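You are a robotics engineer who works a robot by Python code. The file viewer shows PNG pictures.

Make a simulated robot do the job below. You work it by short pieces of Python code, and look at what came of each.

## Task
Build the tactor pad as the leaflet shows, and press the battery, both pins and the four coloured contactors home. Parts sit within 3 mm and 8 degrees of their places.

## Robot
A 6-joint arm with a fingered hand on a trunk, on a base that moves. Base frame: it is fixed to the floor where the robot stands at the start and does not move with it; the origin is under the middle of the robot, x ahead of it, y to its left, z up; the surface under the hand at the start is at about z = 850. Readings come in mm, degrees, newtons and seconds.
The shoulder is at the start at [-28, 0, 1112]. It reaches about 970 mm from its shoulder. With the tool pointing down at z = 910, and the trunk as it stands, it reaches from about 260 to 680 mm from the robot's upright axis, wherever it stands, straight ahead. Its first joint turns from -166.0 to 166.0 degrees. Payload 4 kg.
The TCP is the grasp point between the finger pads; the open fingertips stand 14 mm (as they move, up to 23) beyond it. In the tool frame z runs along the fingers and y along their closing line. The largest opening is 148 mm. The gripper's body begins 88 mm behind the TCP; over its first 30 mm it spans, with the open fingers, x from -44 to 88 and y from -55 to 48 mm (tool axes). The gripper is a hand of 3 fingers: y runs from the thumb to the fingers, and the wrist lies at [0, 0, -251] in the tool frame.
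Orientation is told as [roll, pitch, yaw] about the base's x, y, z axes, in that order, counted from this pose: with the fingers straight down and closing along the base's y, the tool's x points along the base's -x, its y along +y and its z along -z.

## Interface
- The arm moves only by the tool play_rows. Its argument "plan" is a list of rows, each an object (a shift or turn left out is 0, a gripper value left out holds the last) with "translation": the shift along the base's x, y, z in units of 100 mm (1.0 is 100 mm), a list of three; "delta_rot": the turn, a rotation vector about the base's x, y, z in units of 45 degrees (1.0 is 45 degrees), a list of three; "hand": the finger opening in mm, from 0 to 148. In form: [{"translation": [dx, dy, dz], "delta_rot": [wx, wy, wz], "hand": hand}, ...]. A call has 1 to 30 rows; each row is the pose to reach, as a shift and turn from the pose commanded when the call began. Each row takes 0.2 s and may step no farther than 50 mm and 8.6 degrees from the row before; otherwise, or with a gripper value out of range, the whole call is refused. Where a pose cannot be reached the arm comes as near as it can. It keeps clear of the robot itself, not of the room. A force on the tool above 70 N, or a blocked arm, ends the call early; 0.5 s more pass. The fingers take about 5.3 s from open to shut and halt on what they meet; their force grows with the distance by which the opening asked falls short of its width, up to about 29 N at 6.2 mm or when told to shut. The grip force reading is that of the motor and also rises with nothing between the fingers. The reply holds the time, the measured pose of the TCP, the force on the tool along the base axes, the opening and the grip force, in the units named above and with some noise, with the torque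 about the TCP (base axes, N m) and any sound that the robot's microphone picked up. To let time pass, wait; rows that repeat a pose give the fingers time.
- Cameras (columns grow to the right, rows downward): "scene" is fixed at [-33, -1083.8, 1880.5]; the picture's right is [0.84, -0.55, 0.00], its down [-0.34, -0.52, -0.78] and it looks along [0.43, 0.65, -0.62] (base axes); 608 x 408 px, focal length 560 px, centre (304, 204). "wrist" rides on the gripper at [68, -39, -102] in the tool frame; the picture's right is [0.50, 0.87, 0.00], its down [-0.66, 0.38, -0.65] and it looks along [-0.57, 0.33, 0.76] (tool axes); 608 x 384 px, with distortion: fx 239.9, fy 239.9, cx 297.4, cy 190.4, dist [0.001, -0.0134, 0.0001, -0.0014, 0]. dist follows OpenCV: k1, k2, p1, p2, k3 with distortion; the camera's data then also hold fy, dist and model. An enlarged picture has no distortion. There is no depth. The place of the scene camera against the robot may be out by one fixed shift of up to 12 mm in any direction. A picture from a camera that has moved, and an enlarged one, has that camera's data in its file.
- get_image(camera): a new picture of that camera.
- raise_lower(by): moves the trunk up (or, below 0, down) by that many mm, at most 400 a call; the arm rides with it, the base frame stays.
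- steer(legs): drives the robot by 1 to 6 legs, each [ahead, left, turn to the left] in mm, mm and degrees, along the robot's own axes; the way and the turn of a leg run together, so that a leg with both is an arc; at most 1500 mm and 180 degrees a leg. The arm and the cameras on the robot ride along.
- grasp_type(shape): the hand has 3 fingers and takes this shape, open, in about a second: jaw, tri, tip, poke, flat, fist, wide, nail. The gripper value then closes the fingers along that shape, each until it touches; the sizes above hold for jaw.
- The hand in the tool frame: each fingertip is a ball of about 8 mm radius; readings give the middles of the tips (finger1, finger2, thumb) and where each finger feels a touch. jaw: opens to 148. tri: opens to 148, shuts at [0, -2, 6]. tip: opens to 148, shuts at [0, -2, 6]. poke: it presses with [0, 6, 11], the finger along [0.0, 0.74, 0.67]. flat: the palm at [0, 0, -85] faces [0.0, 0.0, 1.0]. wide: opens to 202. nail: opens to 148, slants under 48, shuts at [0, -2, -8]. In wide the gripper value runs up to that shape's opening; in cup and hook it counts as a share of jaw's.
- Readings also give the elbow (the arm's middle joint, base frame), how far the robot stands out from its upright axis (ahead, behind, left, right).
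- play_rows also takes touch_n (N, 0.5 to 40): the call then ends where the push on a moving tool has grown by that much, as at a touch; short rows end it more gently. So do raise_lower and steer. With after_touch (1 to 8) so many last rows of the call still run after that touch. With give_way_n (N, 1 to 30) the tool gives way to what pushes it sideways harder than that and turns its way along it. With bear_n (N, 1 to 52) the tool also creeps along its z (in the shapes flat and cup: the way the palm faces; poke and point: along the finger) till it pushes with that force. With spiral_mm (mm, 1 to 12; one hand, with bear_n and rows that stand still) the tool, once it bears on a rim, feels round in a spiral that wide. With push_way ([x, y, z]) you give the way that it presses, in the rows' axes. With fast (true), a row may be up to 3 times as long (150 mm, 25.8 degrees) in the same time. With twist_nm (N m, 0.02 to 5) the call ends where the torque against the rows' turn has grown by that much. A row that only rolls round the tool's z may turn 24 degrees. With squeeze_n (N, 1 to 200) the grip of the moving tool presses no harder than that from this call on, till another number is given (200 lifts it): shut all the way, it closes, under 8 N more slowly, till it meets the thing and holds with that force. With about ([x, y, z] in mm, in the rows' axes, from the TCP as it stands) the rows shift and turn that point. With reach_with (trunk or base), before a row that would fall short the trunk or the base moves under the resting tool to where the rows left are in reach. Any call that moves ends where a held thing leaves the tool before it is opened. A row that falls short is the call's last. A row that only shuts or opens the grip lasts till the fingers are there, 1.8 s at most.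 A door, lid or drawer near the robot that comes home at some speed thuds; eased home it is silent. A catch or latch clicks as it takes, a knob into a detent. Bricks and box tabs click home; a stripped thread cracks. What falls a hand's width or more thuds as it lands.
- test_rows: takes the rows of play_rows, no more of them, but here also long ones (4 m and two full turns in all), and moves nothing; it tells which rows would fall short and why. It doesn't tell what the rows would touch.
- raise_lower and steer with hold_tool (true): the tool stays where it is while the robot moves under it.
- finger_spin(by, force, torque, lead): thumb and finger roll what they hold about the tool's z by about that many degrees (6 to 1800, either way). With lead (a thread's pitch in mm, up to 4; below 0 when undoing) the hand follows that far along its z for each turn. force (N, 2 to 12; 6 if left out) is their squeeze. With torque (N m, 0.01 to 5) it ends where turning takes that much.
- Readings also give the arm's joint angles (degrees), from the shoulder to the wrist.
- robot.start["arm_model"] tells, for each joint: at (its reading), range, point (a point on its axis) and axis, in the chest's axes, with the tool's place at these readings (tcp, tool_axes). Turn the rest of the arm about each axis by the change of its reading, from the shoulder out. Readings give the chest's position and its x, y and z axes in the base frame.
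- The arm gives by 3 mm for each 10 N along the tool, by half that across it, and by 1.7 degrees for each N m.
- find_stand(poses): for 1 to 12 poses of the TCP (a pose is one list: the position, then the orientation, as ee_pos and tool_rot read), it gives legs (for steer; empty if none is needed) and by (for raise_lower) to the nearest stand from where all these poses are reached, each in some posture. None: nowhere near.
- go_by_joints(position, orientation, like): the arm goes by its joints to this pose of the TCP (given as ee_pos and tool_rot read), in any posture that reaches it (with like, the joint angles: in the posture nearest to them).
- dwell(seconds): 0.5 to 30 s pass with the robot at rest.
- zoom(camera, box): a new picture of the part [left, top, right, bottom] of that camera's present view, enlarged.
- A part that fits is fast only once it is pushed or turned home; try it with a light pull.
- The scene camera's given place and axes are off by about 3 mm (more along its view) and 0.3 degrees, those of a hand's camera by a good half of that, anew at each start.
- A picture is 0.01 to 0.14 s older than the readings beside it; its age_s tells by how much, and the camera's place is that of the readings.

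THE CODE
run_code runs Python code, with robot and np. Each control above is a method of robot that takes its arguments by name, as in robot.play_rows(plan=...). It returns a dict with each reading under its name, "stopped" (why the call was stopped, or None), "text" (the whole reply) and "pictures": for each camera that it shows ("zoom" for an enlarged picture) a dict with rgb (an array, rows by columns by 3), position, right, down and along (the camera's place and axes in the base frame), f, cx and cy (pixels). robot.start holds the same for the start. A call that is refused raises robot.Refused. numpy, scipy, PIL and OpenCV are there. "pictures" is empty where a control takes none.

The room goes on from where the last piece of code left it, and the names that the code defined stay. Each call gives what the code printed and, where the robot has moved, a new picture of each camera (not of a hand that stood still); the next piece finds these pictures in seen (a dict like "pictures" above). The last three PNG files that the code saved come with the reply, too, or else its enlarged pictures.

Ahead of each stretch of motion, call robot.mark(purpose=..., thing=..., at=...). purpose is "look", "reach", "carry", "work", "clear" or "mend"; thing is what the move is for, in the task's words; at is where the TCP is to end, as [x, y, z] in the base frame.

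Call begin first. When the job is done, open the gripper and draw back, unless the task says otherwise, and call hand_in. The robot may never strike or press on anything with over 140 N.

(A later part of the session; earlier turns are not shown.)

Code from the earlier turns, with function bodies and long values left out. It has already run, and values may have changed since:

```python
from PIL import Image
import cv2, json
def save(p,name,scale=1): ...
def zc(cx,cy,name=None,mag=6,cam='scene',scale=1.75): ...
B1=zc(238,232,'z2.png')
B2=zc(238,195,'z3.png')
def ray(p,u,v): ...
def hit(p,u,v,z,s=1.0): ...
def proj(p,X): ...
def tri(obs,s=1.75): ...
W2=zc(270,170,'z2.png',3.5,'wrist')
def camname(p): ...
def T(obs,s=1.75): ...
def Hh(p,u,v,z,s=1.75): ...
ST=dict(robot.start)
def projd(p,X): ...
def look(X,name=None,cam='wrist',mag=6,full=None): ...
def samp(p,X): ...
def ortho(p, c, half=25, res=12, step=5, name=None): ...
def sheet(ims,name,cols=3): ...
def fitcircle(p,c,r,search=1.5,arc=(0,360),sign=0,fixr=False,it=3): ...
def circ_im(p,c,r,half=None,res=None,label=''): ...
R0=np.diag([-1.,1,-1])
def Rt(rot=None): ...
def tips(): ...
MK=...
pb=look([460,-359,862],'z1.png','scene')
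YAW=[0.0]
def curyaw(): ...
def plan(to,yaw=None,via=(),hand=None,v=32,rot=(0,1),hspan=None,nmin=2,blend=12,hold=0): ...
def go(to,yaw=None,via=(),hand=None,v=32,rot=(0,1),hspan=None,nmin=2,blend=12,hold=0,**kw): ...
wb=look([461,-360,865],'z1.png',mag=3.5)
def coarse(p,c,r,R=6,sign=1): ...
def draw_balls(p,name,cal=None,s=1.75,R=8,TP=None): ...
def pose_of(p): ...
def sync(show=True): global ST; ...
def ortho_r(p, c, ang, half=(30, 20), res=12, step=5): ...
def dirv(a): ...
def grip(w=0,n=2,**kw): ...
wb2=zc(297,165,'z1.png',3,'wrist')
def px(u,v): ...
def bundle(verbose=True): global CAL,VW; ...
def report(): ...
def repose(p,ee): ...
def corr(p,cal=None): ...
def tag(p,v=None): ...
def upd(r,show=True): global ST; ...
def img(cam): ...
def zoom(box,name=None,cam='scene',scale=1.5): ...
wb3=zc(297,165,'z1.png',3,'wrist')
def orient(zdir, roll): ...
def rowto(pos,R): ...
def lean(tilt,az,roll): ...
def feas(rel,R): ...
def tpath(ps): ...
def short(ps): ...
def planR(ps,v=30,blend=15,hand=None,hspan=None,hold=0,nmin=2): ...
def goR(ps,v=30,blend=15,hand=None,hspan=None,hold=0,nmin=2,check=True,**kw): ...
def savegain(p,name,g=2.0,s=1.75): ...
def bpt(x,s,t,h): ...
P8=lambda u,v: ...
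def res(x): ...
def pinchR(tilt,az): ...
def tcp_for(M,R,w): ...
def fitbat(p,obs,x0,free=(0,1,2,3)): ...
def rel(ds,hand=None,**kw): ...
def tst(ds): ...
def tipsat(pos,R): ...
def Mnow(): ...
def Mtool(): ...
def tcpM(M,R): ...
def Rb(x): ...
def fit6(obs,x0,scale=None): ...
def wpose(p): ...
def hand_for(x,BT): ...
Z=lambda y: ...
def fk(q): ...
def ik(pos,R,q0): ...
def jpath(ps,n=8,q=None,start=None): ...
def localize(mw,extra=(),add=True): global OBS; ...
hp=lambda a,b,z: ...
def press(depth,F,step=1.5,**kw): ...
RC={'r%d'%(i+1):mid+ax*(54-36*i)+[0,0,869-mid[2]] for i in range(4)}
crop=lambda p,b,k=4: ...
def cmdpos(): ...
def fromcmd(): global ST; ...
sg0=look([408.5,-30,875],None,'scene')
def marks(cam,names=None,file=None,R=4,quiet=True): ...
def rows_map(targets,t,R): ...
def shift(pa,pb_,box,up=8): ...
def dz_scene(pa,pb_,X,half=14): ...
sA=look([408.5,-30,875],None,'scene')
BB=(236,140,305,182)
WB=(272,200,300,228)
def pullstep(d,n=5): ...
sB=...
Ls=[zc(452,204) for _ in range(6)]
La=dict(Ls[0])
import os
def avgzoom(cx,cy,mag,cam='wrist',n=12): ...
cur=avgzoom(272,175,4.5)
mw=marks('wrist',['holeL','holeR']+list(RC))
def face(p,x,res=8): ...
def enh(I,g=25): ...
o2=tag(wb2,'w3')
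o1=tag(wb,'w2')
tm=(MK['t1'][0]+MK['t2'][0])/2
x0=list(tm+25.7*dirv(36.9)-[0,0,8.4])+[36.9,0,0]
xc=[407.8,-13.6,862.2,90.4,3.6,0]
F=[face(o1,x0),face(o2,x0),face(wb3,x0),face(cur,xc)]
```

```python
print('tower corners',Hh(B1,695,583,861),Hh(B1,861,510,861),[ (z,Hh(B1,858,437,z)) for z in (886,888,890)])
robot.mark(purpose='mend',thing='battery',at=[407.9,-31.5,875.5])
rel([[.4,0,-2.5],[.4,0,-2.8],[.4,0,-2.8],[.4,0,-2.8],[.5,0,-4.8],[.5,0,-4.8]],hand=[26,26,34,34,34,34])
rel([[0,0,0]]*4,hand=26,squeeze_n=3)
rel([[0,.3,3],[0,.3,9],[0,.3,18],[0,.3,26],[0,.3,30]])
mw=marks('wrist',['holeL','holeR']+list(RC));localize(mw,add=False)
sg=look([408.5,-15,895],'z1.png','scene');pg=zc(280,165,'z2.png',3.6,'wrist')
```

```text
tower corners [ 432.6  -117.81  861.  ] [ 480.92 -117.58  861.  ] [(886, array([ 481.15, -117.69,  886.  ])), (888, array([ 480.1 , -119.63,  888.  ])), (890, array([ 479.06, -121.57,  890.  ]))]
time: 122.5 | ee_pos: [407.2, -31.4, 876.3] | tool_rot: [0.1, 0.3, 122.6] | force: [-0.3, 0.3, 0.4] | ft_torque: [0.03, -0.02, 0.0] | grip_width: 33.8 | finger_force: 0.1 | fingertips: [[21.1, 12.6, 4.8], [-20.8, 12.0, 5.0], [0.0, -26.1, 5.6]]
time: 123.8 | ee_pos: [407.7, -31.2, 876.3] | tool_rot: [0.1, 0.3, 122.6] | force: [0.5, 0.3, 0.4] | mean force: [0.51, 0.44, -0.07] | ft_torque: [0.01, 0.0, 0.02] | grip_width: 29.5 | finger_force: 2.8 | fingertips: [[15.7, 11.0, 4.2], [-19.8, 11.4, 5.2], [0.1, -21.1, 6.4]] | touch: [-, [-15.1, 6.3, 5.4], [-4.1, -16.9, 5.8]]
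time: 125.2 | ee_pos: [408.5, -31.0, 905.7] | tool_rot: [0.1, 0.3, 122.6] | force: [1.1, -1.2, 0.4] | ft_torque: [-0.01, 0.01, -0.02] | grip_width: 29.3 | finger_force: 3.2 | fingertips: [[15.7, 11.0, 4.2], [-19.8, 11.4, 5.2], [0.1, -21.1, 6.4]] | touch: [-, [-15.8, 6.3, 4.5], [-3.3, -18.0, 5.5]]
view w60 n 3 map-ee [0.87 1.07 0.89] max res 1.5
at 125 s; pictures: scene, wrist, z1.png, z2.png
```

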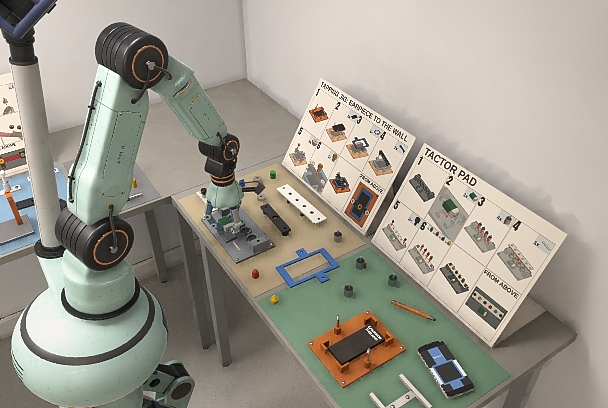

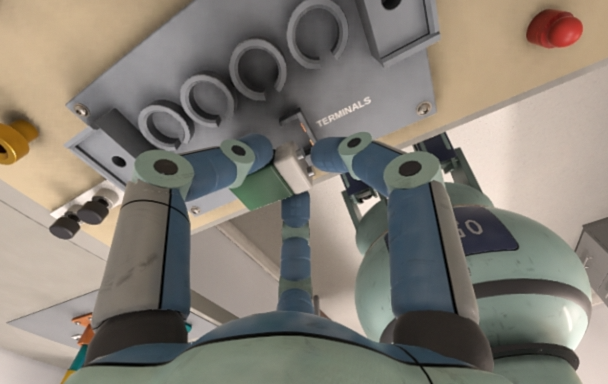

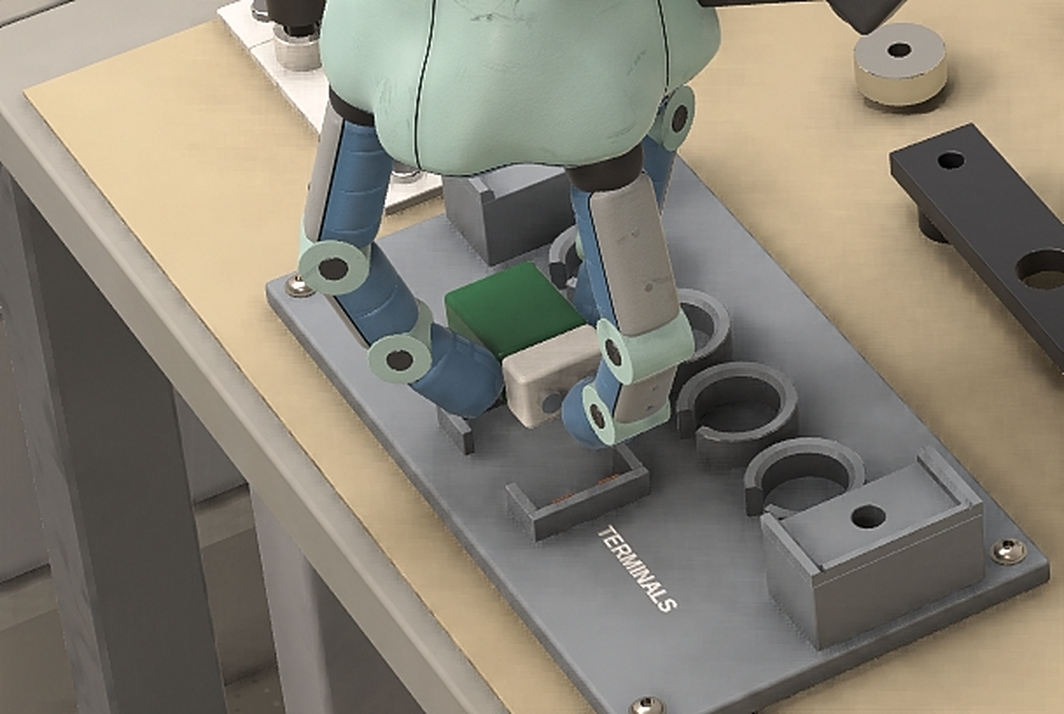

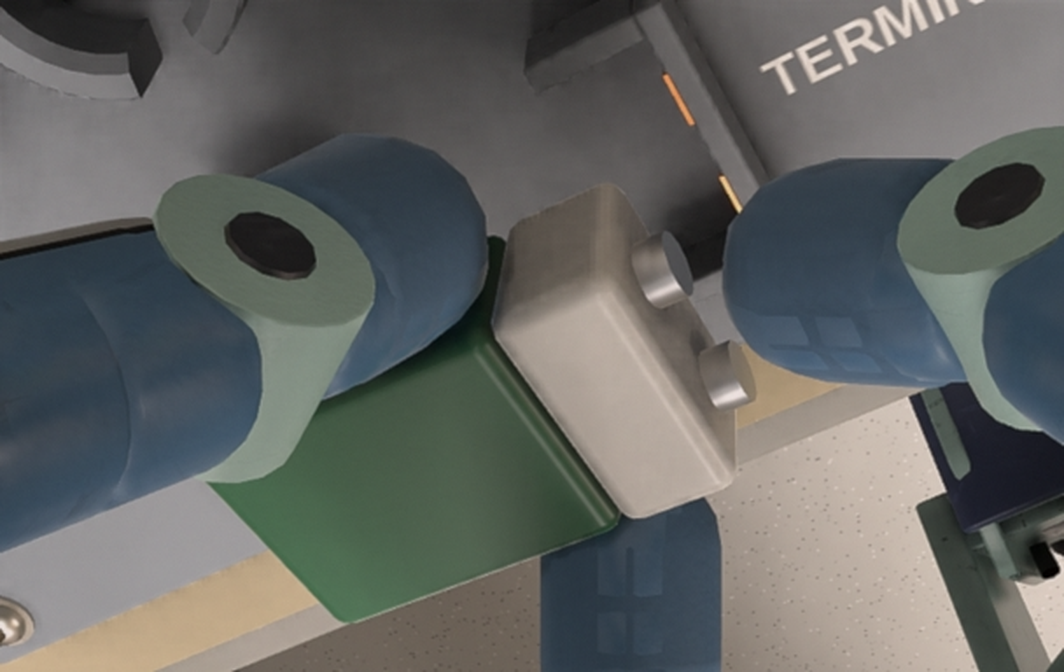

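```python
ob=[(pg,(-25.6,-6.35,8.3),(677,262)),(pg,(-25.6,6.35,8.3),(743,371)),(sg,(-25.6,6.35,8.3),(554,404)),
(pg,(21.8,12.4,16.1),(338,623)),(pg,(-21.8,12.4,16.1),(735,482)),(pg,(-21.8,-12.4,.5),(613,181)),(sg,(21.8,12.4,16.1),(444,297)),(sg,(21.8,-12.4,16.1),(531,262)),(sg,(-21.8,12.4,.5),(528,430))]
xb=fit6(ob,[408,-14,891,90,0,0],1.005)
t,R=wpose(pg);BT=(R.T@(xb[:3]-t),R.T@Rb(xb))
ft=np.array(ST['fingertips']);PT=R0@((ft[1]+ft[2])/2)
print('pinch in battery',BT[1].T@(PT-BT[0]),'third',BT[1].T@(R0@ft[0]-BT[0]))
def pp(P,lam,psi=-147.5):
    R=lean(lam,0,psi);return np.array(P,float)-R.apply(PT),R
fromcmd()
ps=[pp([425,-35,915],0,-225),pp([500,-100,922],18,-158),pp([516,-104.7,915],36),pp([516,-104.7,895],40)]
jpath(ps)
```

```text
[408.55 -13.69 889.75  90.13   3.43   0.48   1.  ] scale 1.000 [ 1.2  0.5 -0.6 -1.1 -1.   0.   1.3 -0.  -1.5  1.1  0.1 -1.5 -0.3 -1.3
 -0.4 -0.5 -0.5 -0.4  0. ]
pinch in battery [-6.    0.5  10.64] third [-36.11   0.16  10.6 ]
cmd-ee [0.33 0.14 0.41]
[-13.  11.   0. 131.  -4.  30. 151.] j6 range [151. 166.]
[ -4.  11.   0. 132.  -8.  11.  79.] j6 range [ 79. 145.]
[  -4.   12.    0.  143. -172.   19.  233.] j6 range [ 84. 233.]
[  -4.   17.    0.  145. -175.   31.  235.] j6 range [233. 235.]
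at 125 s; pictures: scene, wrist
```

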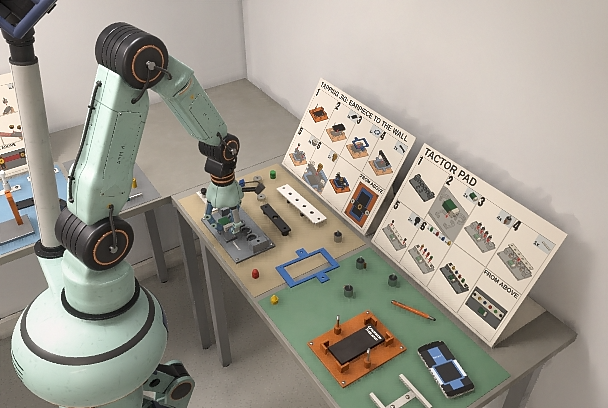

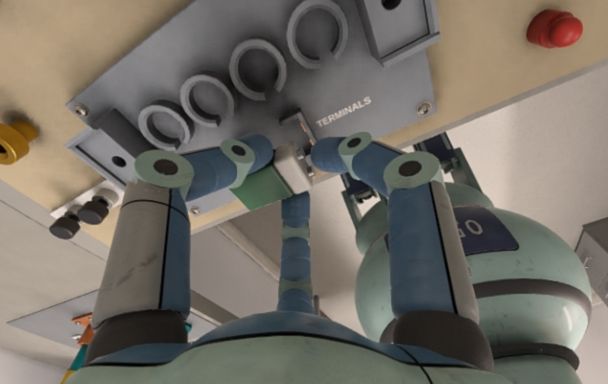

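```python
W2t=tag(W2,'w0')
print('gold',T([(B2,459,298),(W2t,622,338)]),'pinA',T([(B2,237,374),(W2t,738,162)]),'pinB',T([(B2,172,301),(W2t,863,223)]))
print('rim corner',T([(B2,474,403),(W2t,486,218)]),T([(B2,314,463),(W2t,565,77)]))
def pp(P,lam,psi=-57.1):
    R=lean(lam,90.4,psi);return np.array(P,float)-R.apply(PT),R
ps=[pp([418,0,917],0,-205),pp([455,105,925],10,-75),pp([460,123,920],38),pp([460,123,897],40)]
jpath(ps+[pp([460,95,912],0)])
```

```text
gold (array([502.24, 141.35, 879.14]), [0.19, 0.19]) pinA (array([433.13, 140.19, 882.43]), [0.04, 0.04]) pinB (array([431.99, 179.49, 883.27]), [0.13, 0.13])
rim corner (array([480.09,  88.21, 886.13]), [0.01, 0.01]) (array([431.87,  88.44, 886.38]), [0.27, 0.27])
[-19.  12.   0. 130.  -5.  31. 138.] j6 range [138. 165.]
[-28.  18.   0. 118.   9.  33.   4.] j6 range [  4. 123.]
[-14.  20.   0. 125.  68.  38. -79.] j6 range [-79.  -6.]
[-13.  24.   0. 125.  74.  39. -87.] j6 range [-87. -80.]
[-31.  21.   0. 115.  -7.  37.   4.] j6 range [-79.   4.]
at 125 s; pictures: none, as the robot has not moved
```

```python
robot.mark(purpose='mend',thing='battery',at=pp([460,70,908],0)[0].tolist())
YAW[0]=-237.5
go(pp([458,112,922],0,-70)[0],-70,via=[[412,-22,920]],v=14,blend=8);fromcmd()
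goR([pp([460,121,915],38),pp([460,119,893],40)],v=10,blend=3);fromcmd()
s1_=look([460,105,890],None,'scene');w1_=zc(280,165,None,2.6,'wrist')
goR([pp([460,113.2,893],40),pp([460,108.8,899.5],36),pp([460,102.8,904.5],29),pp([460,96.5,908],20)],v=3,blend=0,touch_n=6)
s2_=look([460,105,890],None,'scene');w2_=zc(280,165,None,2.6,'wrist')
sheet([Image.fromarray(p['rgb']) for p in (s1_,s2_,w1_,w2_)],'z1.png',2)
```

```text
time: 130.1 | ee_pos: [459.3, 124.0, 927.9] | tool_rot: [-0.2, -0.2, -70.1] | force: [0.0, -0.1, -0.3] | ft_torque: [0.0, 0.04, 0.0] | grip_width: 29.3 | finger_force: 3.5 | fingertips: [[15.7, 11.0, 4.2], [-19.8, 11.4, 5.2], [0.1, -21.1, 6.4]] | touch: [-, [-15.3, 5.9, 5.2], [-3.0, -16.3, 5.6]]
cmd-ee [-1.07 -0.79 -0.05]
time: 132.4 | ee_pos: [460.5, 124.7, 903.9] | tool_rot: [24.2, 32.6, -49.9] | force: [-0.1, -0.3, -0.5] | ft_torque: [-0.01, -0.02, -0.04] | grip_width: 29.3 | finger_force: 2.5 | fingertips: [[15.7, 11.0, 4.2], [-19.8, 11.4, 5.2], [0.1, -21.1, 6.4]] | touch: [-, [-16.0, 6.0, 4.7], [-3.0, -16.3, 4.9]]
cmd-ee [-1.91 -1.31  0.55]
time: 134.9 | ee_pos: [458.6, 104.3, 918.2] | tool_rot: [11.0, 17.1, -55.6] | force: [0.2, -0.5, -1.1] | ft_torque: [0.01, 0.0, -0.01] | grip_width: 29.4 | finger_force: 3.1 | fingertips: [[15.7, 11.0, 4.2], [-19.8, 11.4, 5.2], [0.1, -21.1, 6.4]] | touch: [-, [-15.7, 6.2, 4.8], [-3.3, -17.1, 5.3]]
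at 135 s; pictures: scene, wrist, z1.png
```

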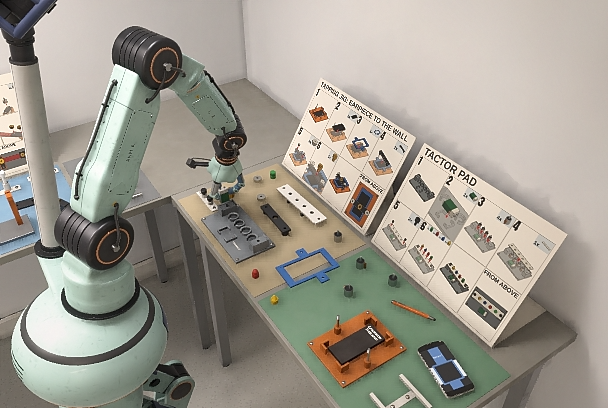

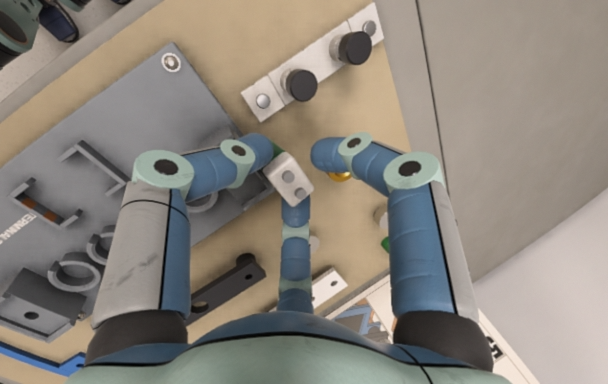

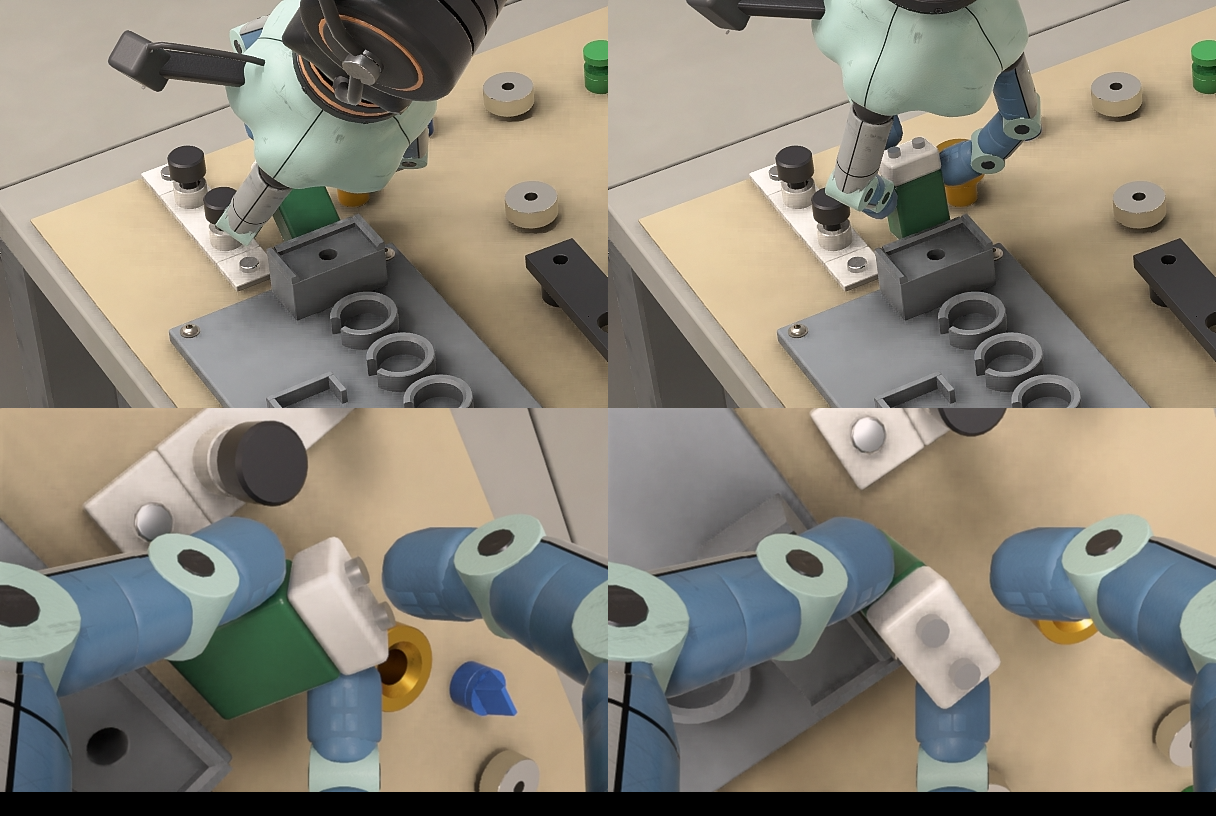

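```python
fromcmd()
goR([pp([460,93,908.5],10),pp([460,87,908],1),pp([460,78,907],0)],v=3,blend=0,touch_n=6);fromcmd()
s1_=look([460,90,895],None,'scene');w1_=zc(290,160,None,2.6,'wrist')
goR([pp([460,71,906.5],0)],v=2.5,blend=0,touch_n=5)
s2_=look([460,90,895],None,'scene');w2_=zc(290,160,None,2.6,'wrist')
sheet([Image.fromarray(p['rgb']) for p in (s1_,s2_,w1_,w2_)],'z1.png',2)
```

```text
cmd-ee [ 0.18  0.54 -1.03]
time: 137.0 | ee_pos: [459.0, 88.5, 912.1] | tool_rot: [0.0, -0.2, -56.9] | force: [-0.6, 0.2, -0.1] | ft_torque: [-0.01, 0.03, -0.02] | grip_width: 29.3 | finger_force: 2.7 | fingertips: [[15.7, 11.0, 4.2], [-19.8, 11.4, 5.2], [0.1, -21.1, 6.4]] | touch: [-, [-16.1, 5.8, 5.3], [-3.3, -17.2, 5.8]]
cmd-ee [-0.35  0.48  0.66]
time: 138.1 | ee_pos: [459.9, 82.2, 912.6] | tool_rot: [0.1, -0.1, -56.9] | force: [1.7, 2.0, 1.4] | ft_torque: [0.04, 0.02, -0.03] | grip_width: 29.6 | finger_force: 2.6 | fingertips: [[17.1, 9.8, 3.5], [-19.8, 11.4, 5.2], [0.1, -21.1, 6.4]] | touch: [[17.3, 4.4, 12.5], [-16.6, 6.0, 4.4], [-2.8, -17.5, 6.5]]
at 138 s; pictures: scene, wrist, z1.png
```

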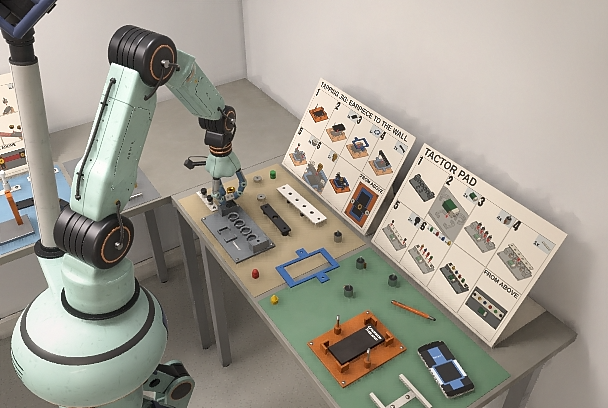

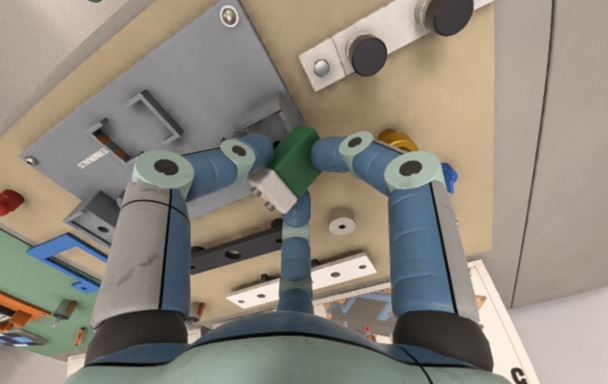

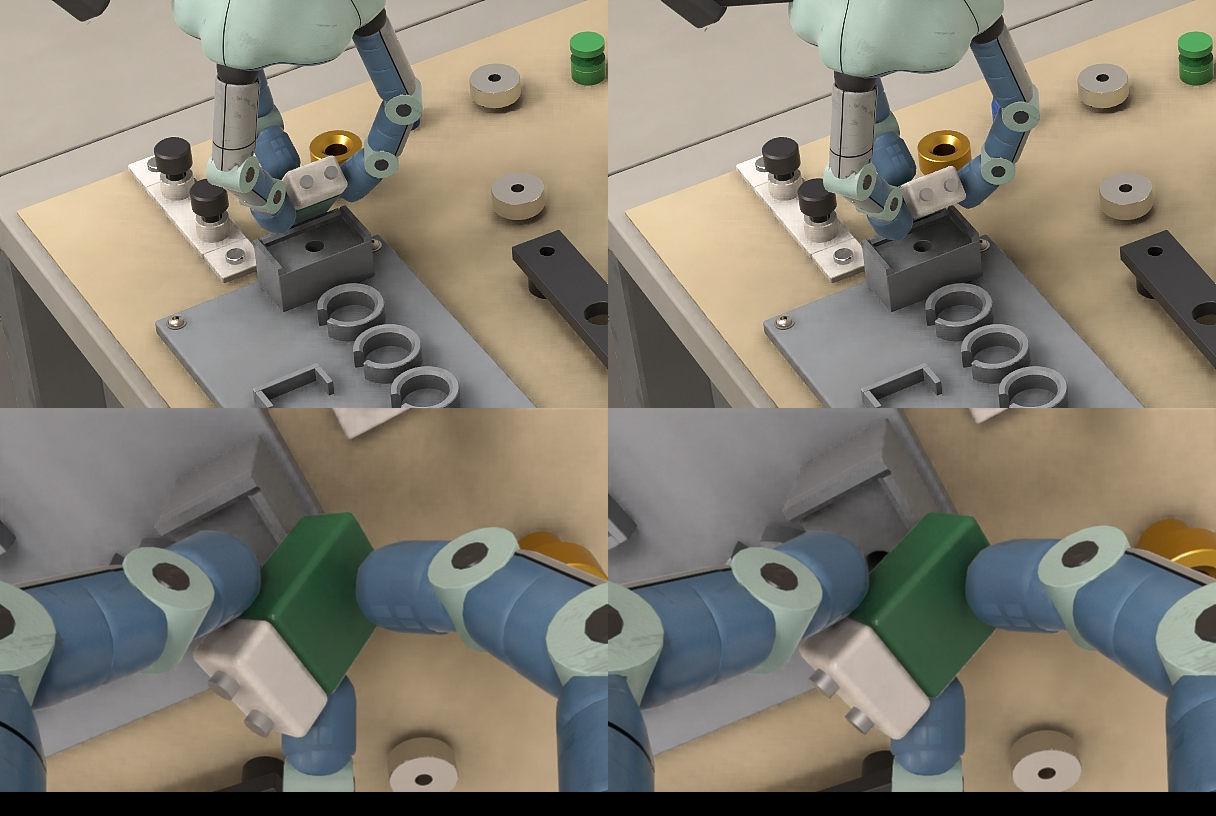

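```python
fromcmd()
robot.mark(purpose='carry',thing='battery',at=pp([408,-19.5,872.5],32)[0].tolist())
ps=[pp([460,72,918],0),pp([415,0,916],28),pp([408,-19.5,902],32),pp([408,-19.5,887],32)];jpath(ps)
goR(ps,v=13,blend=4,hold=1)
mw=marks('wrist',['holeL','holeR','blackh','blackh2']+list(RC));localize(mw,add=False)
sg=look([408.5,-15,880],'z1.png','scene');pg=zc(285,155,'z2.png',3.4,'wrist')
```

```text
cmd-ee [-0.75 -0.24 -0.57]
[-29.  19.   0. 117.  -7.  37.   1.] j6 range [1. 1.]
[ -2.  12.   0. 135.  53.  36. -78.] j6 range [-78.  -6.]
[  4.  15.   0. 137.  59.  39. -90.] j6 range [-90. -80.]
[  4.  18.   0. 137.  62.  38. -94.] j6 range [-94. -91.]
time: 141.4 | ee_pos: [407.9, -13.4, 899.1] | tool_rot: [18.2, 26.7, -53.1] | force: [-0.7, 0.9, -0.8] | ft_torque: [-0.02, 0.01, -0.02] | grip_width: 29.3 | finger_force: 3.3 | fingertips: [[15.6, 9.3, 4.5], [-19.8, 11.4, 5.2], [0.1, -21.1, 6.4]] | touch: [-, [-16.6, 6.1, 5.6], [-2.0, -16.1, 5.9]]
view w66 n 5 map-ee [-0.95 -0.17 -0.09] max res 1.3
at 141 s; pictures: scene, wrist, z1.png, z2.png
```

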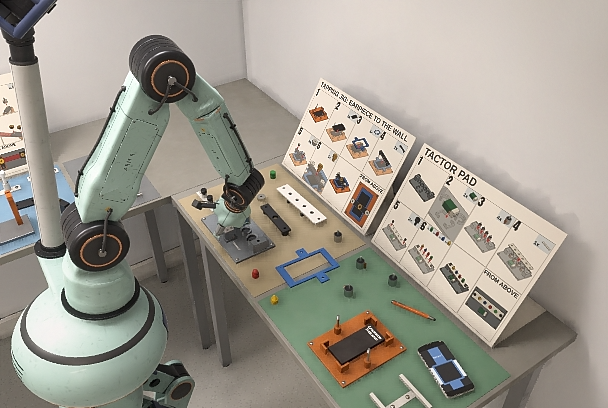

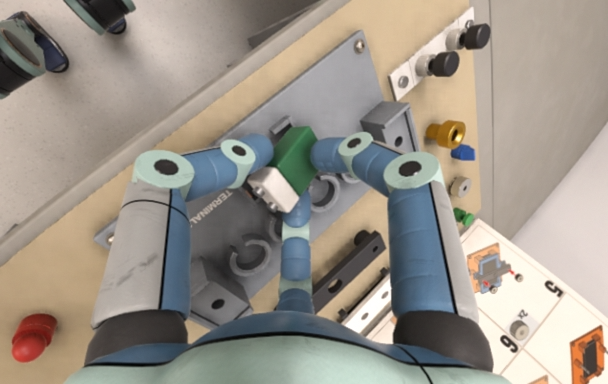

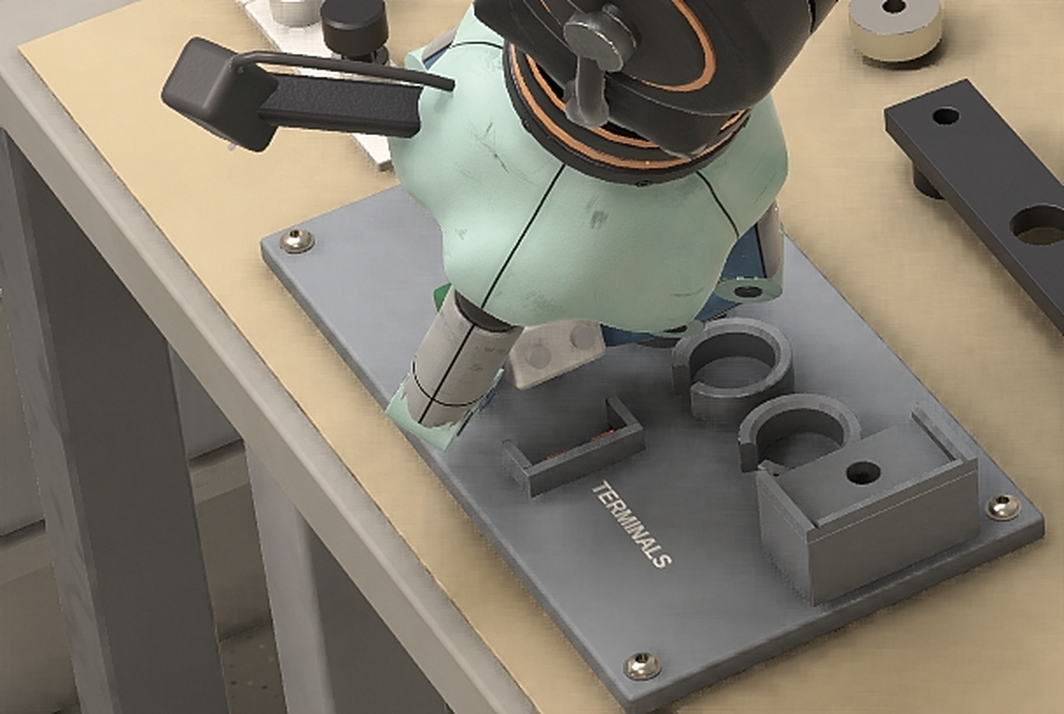

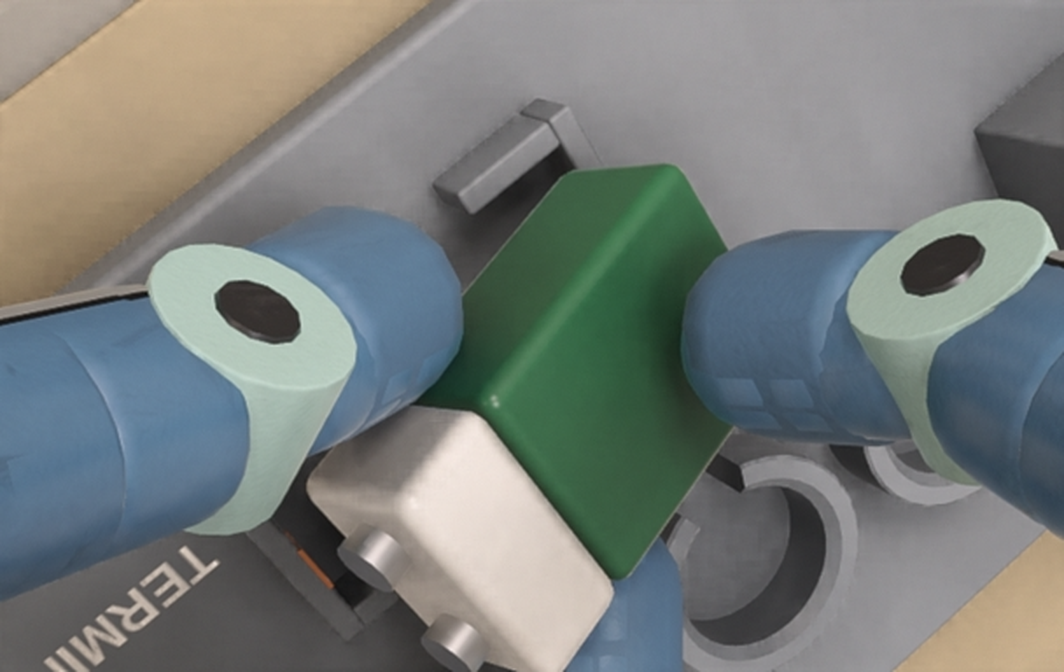

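```python
ob=[(pg,(-25.6,6.35,8.3),(360,566)),(pg,(-25.6,-6.35,8.3),(444,657)),(sg,(-25.6,6.35,8.3),(539,357)),(sg,(-25.6,-6.35,8.3),(584,338)),
(pg,(21.8,12.4,16.1),(674,162)),(pg,(21.8,12.4,.5),(569,170)),(pg,(-21.8,12.4,.5),(304,485)),(pg,(-10.6,-12.4,16.1),(620,583)),(sg,(21.8,12.4,16.1),(433,293)),(sg,(-21.8,-12.4,.5),(607,353)),(sg,(-21.8,12.4,.5),(520,391))]
xb=fit6(ob,[408,-14,880,90,10,0],1.003)
for m in [(22.2,0,0),(22.2,0,7.6),(-25.6,0,8.3),(-22.2,0,0)]: print(m,xb[:3]+Rb(xb)@np.array(m)*1.003)
t,R=wpose(pg);BT=(R.T@(xb[:3]-t),R.T@Rb(xb));print('pinch in battery',BT[1].T@(PT-BT[0]))
print((proj(corr(pg),[hp(-16.6,27.5,868.55),hp(-13.8,12.2,868.55)])+.5)*1.75-.5)
```

```text
[407.63 -13.95 882.05  91.96  18.7   -1.16   1.  ] scale 1.000 [ 1.5  0.9  0.2 -1.1  0.8  1.   0.1  0.4  0.3 -1.4 -0.7  1.2 -1.3 -1.4
 -0.   1.8 -0.4 -0.6 -0.5 -0.5  0.5  0.2  0. ]
(22.2, 0, 0) [406.91   7.12 874.91]
(22.2, 0, 7.6) [406.67   9.56 882.13]
(-25.6, 0, 8.3) [408.21 -35.6  898.17]
(-22.2, 0, 0) [408.36 -35.03 889.19]
pinch in battery [-7.51 -0.35  4.05]
[[566.65 103.03]
 [470.87 213.17]]
at 141 s; pictures: none, as the robot has not moved
```

```python
rows=rows_map([hand_for([408.0,y,z,90.4,p_,0],BT) for y,z,p_ in ((-14.3,879.5,17.5),(-14.5,876.5,16),(-14.5,873.5,15.5),(-14.4,871,15.5),(-14.2,869,15.5),(-14,867.2,15.5),(-13.9,866.8,15.5),(-13.9,866.8,15.5))],t,R)
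upd(robot.play_rows(plan=rows,touch_n=3.5))
s1_=look([408.5,-15,880],None,'scene');w1_=zc(285,155,None,3,'wrist')
sheet([Image.fromarray(p['rgb']) for p in (s1_,w1_)],'z1.png',2)
```

```text
time: 143.3 | ee_pos: [407.7, -14.9, 885.7] | tool_rot: [19.5, 30.1, -54.3] | force: [0.3, -0.7, 1.8] | ft_torque: [0.07, 0.05, 0.0] | grip_width: 29.2 | finger_force: 2.6 | fingertips: [[15.6, 9.3, 4.5], [-18.4, 12.3, 5.7], [0.1, -21.1, 6.4]] | touch: [[17.7, 5.4, 13.0], [-16.2, 6.1, 5.0], [-2.6, -16.1, 5.5]] | stopped in row 7: the force on the tool changed by as much as was asked; the commanded pose now lies on the row's line, as far along as the tool got
at 143 s; pictures: scene, wrist, z1.png
```

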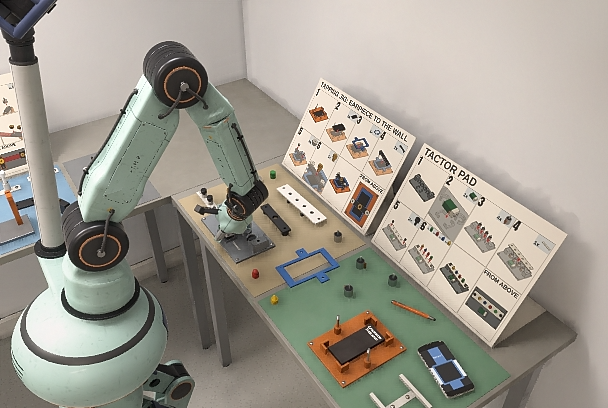

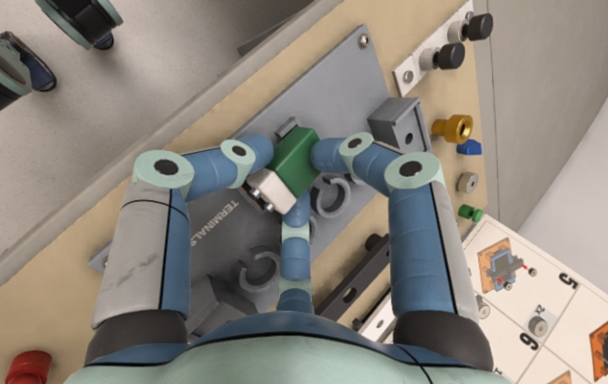

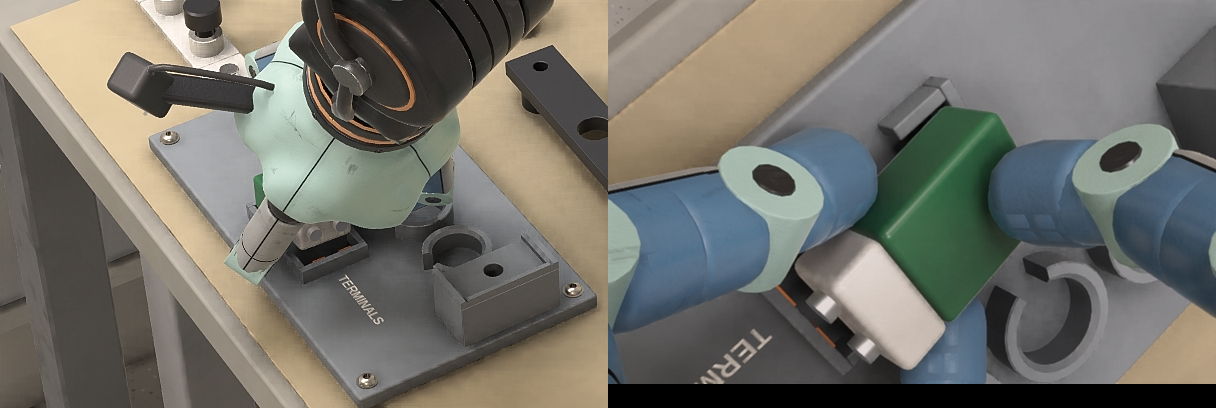

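```python
rel([[0,1,0],[0,1.5,0],[0,1.5,0],[0,1.5,1],[0,1.5,1]],hand=36);fromcmd()
robot.mark(purpose='work',thing='battery',at=[408,-13.5,892])
goR([([407.7,-13,900],lean(28,90.4,-58)),([408,-13.5,903],Z(-60))],v=8,blend=2)
sA=look([408.5,-30,875],None,'scene');w1_=zc(297,125,'z2.png',3.4,'wrist')
crop(sA,(220,120,390,275),5).save('z1.png')
```

```text
time: 145.0 | ee_pos: [409.1, -12.9, 886.6] | tool_rot: [19.5, 30.0, -54.2] | force: [-0.3, 0.8, 0.2] | ft_torque: [0.03, -0.01, 0.01] | grip_width: 35.6 | finger_force: 0.0 | fingertips: [[22.1, 13.4, 5.8], [-21.8, 13.1, 5.6], [0.6, -25.7, 5.5]]
cmd-ee [-1.57 -0.76 -0.98]
time: 146.8 | ee_pos: [409.3, -12.7, 903.4] | tool_rot: [0.1, 0.2, -60.0] | force: [0.0, -0.7, 0.6] | ft_torque: [0.02, -0.02, 0.02] | grip_width: 35.9 | finger_force: 0.1 | fingertips: [[22.1, 13.4, 5.8], [-23.3, 13.0, 5.8], [0.6, -25.7, 5.5]]
at 147 s; pictures: scene, wrist, z2.png, z1.png
```

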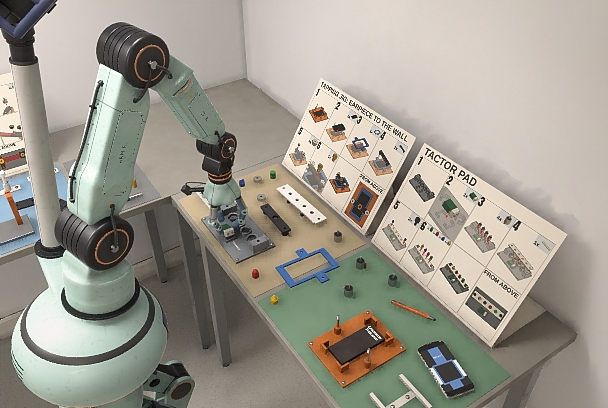

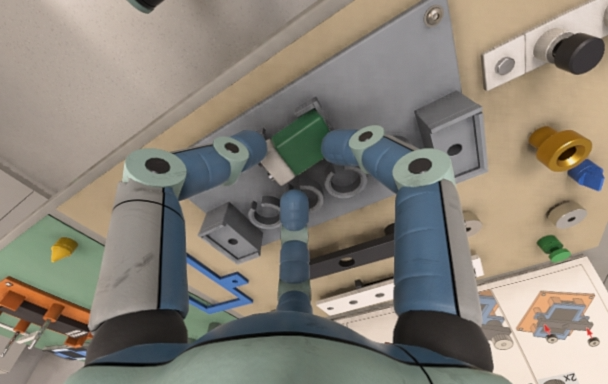

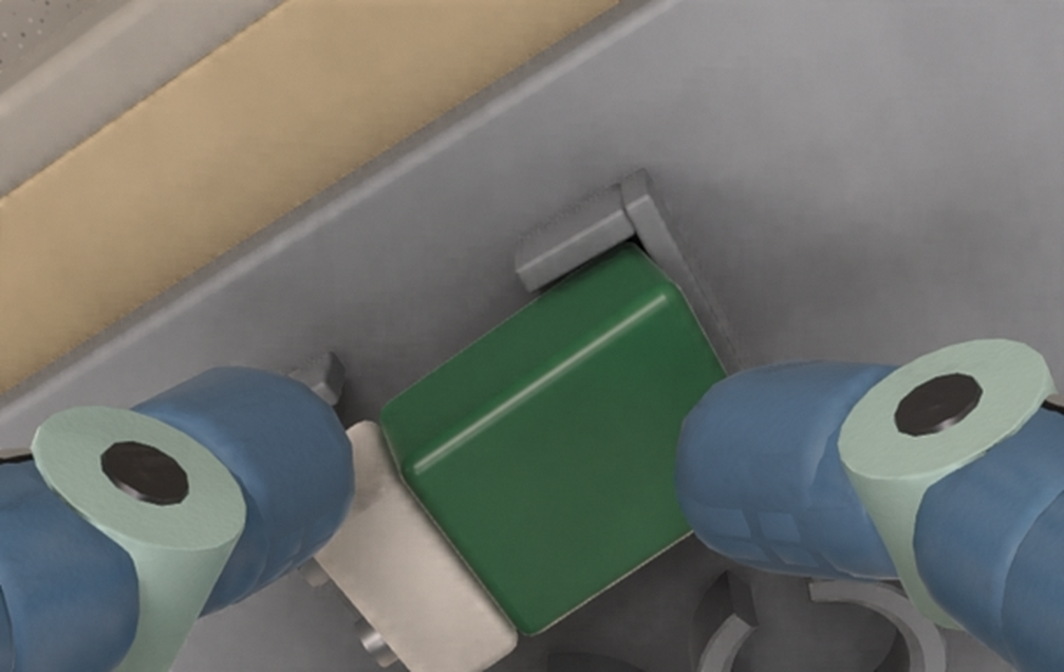

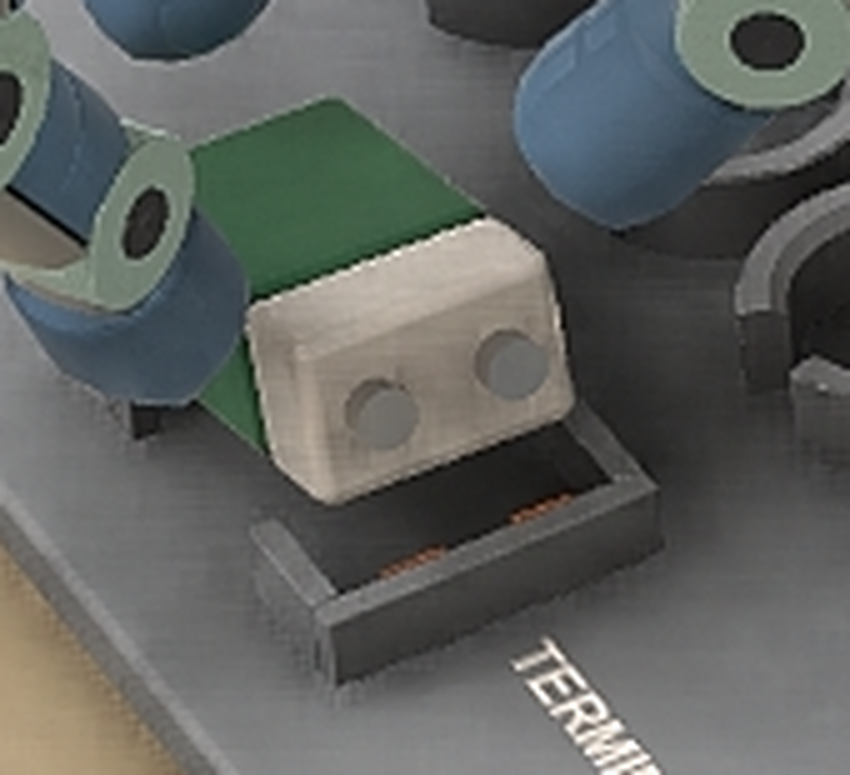

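```python
mw=marks('wrist',['holeL','holeR','blackh','blackh2']+list(RC));localize(mw,add=False)
cs=lambda u,v:((u/5+220)*1.75-.5,(v/5+120)*1.75-.5)
ob=[(w1_,(21.8,12.4,16.1),(679,282)),(w1_,(-10.6,-12.4,16.1),(526,638)),(w1_,(-10.6,12.4,.5),(380,410)),(sA,(-25.6,6.35,8.3),cs(387,420)),(sA,(-25.6,-6.35,8.3),cs(517,369)),(sA,(21.8,-12.4,16.1),cs(337,96)),(sA,(-21.8,12.4,.5),cs(325,505)),(sA,(-21.8,-12.4,.5),cs(575,408))]
xb=fit6(ob,[408,-14,868,90,18,0],1.003)
for m in [(22.2,12.9,0),(22.2,-12.9,0),(22.2,0,7.6),(-25.6,0,8.3),(-22.2,0,0),(-22.2,0,16.8),(0,0,16.8)]: print(m,xb[:3]+Rb(xb)@np.array(m)*1.003)
```

```text
view w69 n 4 map-ee [-0.91 -0.56  0.22] max res 2.8
[408.92 -13.11 867.62  89.93  14.36   1.29   1.  ] scale 1.000 [ 0.6 -0.7  0.5  0.8 -0.9  0.1  0.3  0.3 -0.1  0.7  0.4 -0.7  0.   0.2
 -0.2  0.4  0. ]
(22.2, 12.9, 0) [396.01   8.55 862.38]
(22.2, -12.9, 0) [421.88   8.37 861.82]
(22.2, 0, 7.6) [409.12  10.35 869.48]
(-25.6, 0, 8.3) [409.08 -35.93 882.05]
(-22.2, 0, 0) [408.89 -34.69 873.14]
(-22.2, 0, 16.8) [409.28 -30.51 889.46]
(0, 0, 16.8) [409.3   -8.94 883.94]
at 147 s; pictures: 919_zoom.png, 920_zoom.png, 921_zoom.png
```

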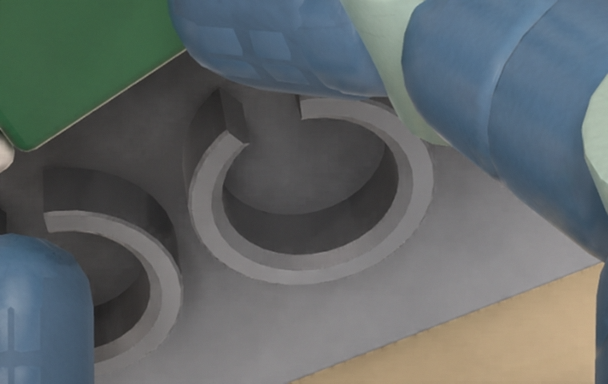

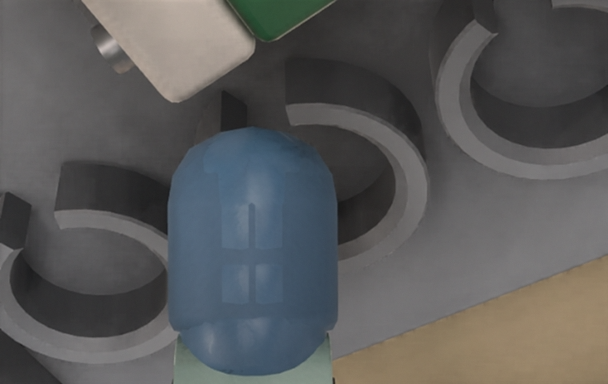

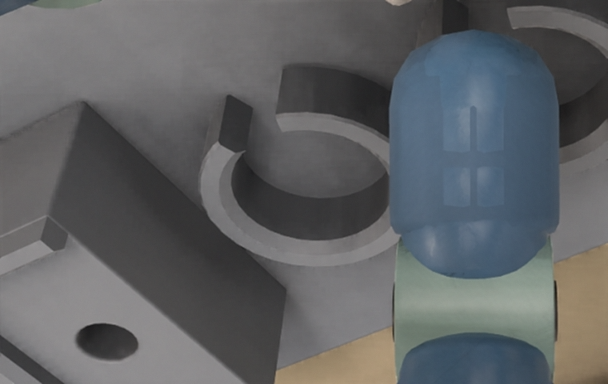

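```python
fromcmd()
go([408,-19,904],-60,via=[[408,-15,906]],hand=0,v=3,blend=1,hold=6,squeeze_n=6)
ims=[]
for d in ([0,0,-4],[-.3,0,-2],[-.3,0,-2],[0,0,-2]):
    r=robot.play_rows(plan=[{'translation':(np.array(d)/100).tolist()}]*3,touch_n=10);upd(r,False)
    sB=look([408.5,-30,875],None,'scene');ims.append(crop(sB,(230,130,380,275),3));print(r['ee_pos'],r.get('mean force'),r['stopped'])
    if r['stopped']: break
sheet(ims,'z1.png',4)
```

```text
cmd-ee [-1.43 -0.85 -0.2 ]
time: 148.8 | ee_pos: [408.5, -18.0, 904.9] | tool_rot: [0.0, 0.0, -60.2] | force: [-0.3, 0.3, 0.3] | mean force: [-0.18, -0.21, -0.04] | ft_torque: [0.01, -0.01, 0.0] | grip_width: 0.1 | finger_force: 2.9 | fingertips: [[6.0, 3.8, 6.6], [-6.5, 3.4, 6.6], [-0.1, -6.2, 6.2]]
[408.8, -19.1, 900.2] [-0.12, -0.57, 1.87] None
[408.7, -19.5, 899.5] [-0.64, 0.01, 1.72] None
[408.8, -19.4, 897.9] [-0.39, -1.22, 4.68] None
[407.9, -17.7, 897.1] [-0.26, -1.33, 6.0] None
at 153 s; pictures: scene, wrist, z1.png
```

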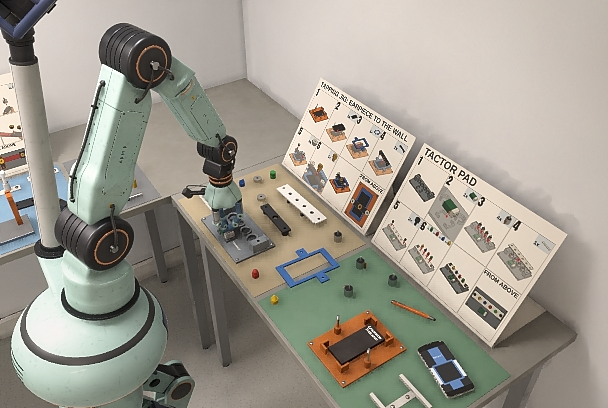

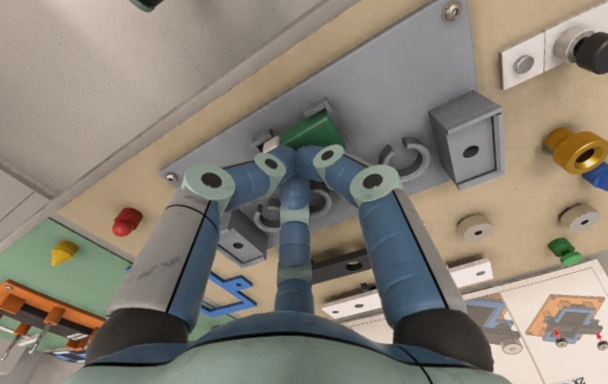

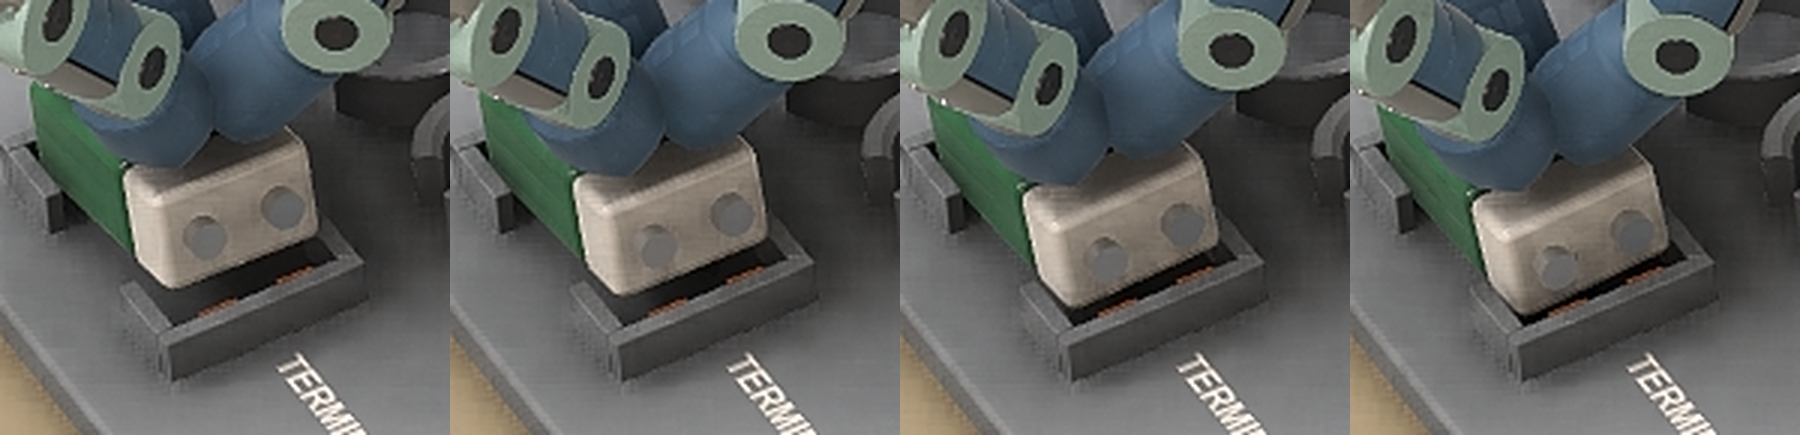

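```python
upd(robot.play_rows(plan=[{}]*5,bear_n=16))
sB=look([408.5,-30,875],None,'scene');ims=[crop(sB,(230,130,380,275),4)]
if ST['ee_pos'][2]<894.5:
    upd(robot.play_rows(plan=[{}]*5,bear_n=28))
    sB=look([408.5,-30,875],None,'scene');ims.append(crop(sB,(230,130,380,275),4))
ims.append(crop(sg0,(230,130,380,275),4));sheet(ims,'z1.png',3)
```

```text
time: 153.9 | ee_pos: [408.0, -19.1, 892.8] | tool_rot: [0.2, 0.1, -60.3] | force: [0.4, -0.2, 14.1] | mean force: [0.2, -1.56, 8.97] | ft_torque: [0.03, 0.06, -0.01] | grip_width: 0.1 | finger_force: 5.7 | fingertips: [[5.2, 3.9, 7.1], [-6.9, 4.5, 6.5], [0.0, -6.4, 7.8]] | touch: [[2.8, 1.2, 12.1], -, -] | heard: snap
time: 155.2 | ee_pos: [408.0, -19.1, 892.5] | tool_rot: [0.2, 0.1, -60.3] | force: [-1.0, -0.1, 26.0] | mean force: [-0.3, -1.67, 26.2] | ft_torque: [0.02, 0.1, -0.01] | grip_width: 0.1 | finger_force: 6.4 | fingertips: [[5.1, 3.9, 6.6], [-6.9, 4.5, 6.5], [-0.4, -5.8, 5.2]] | touch: [[3.2, 0.9, 11.5], -, -]
at 155 s; pictures: scene, wrist, z1.png
```

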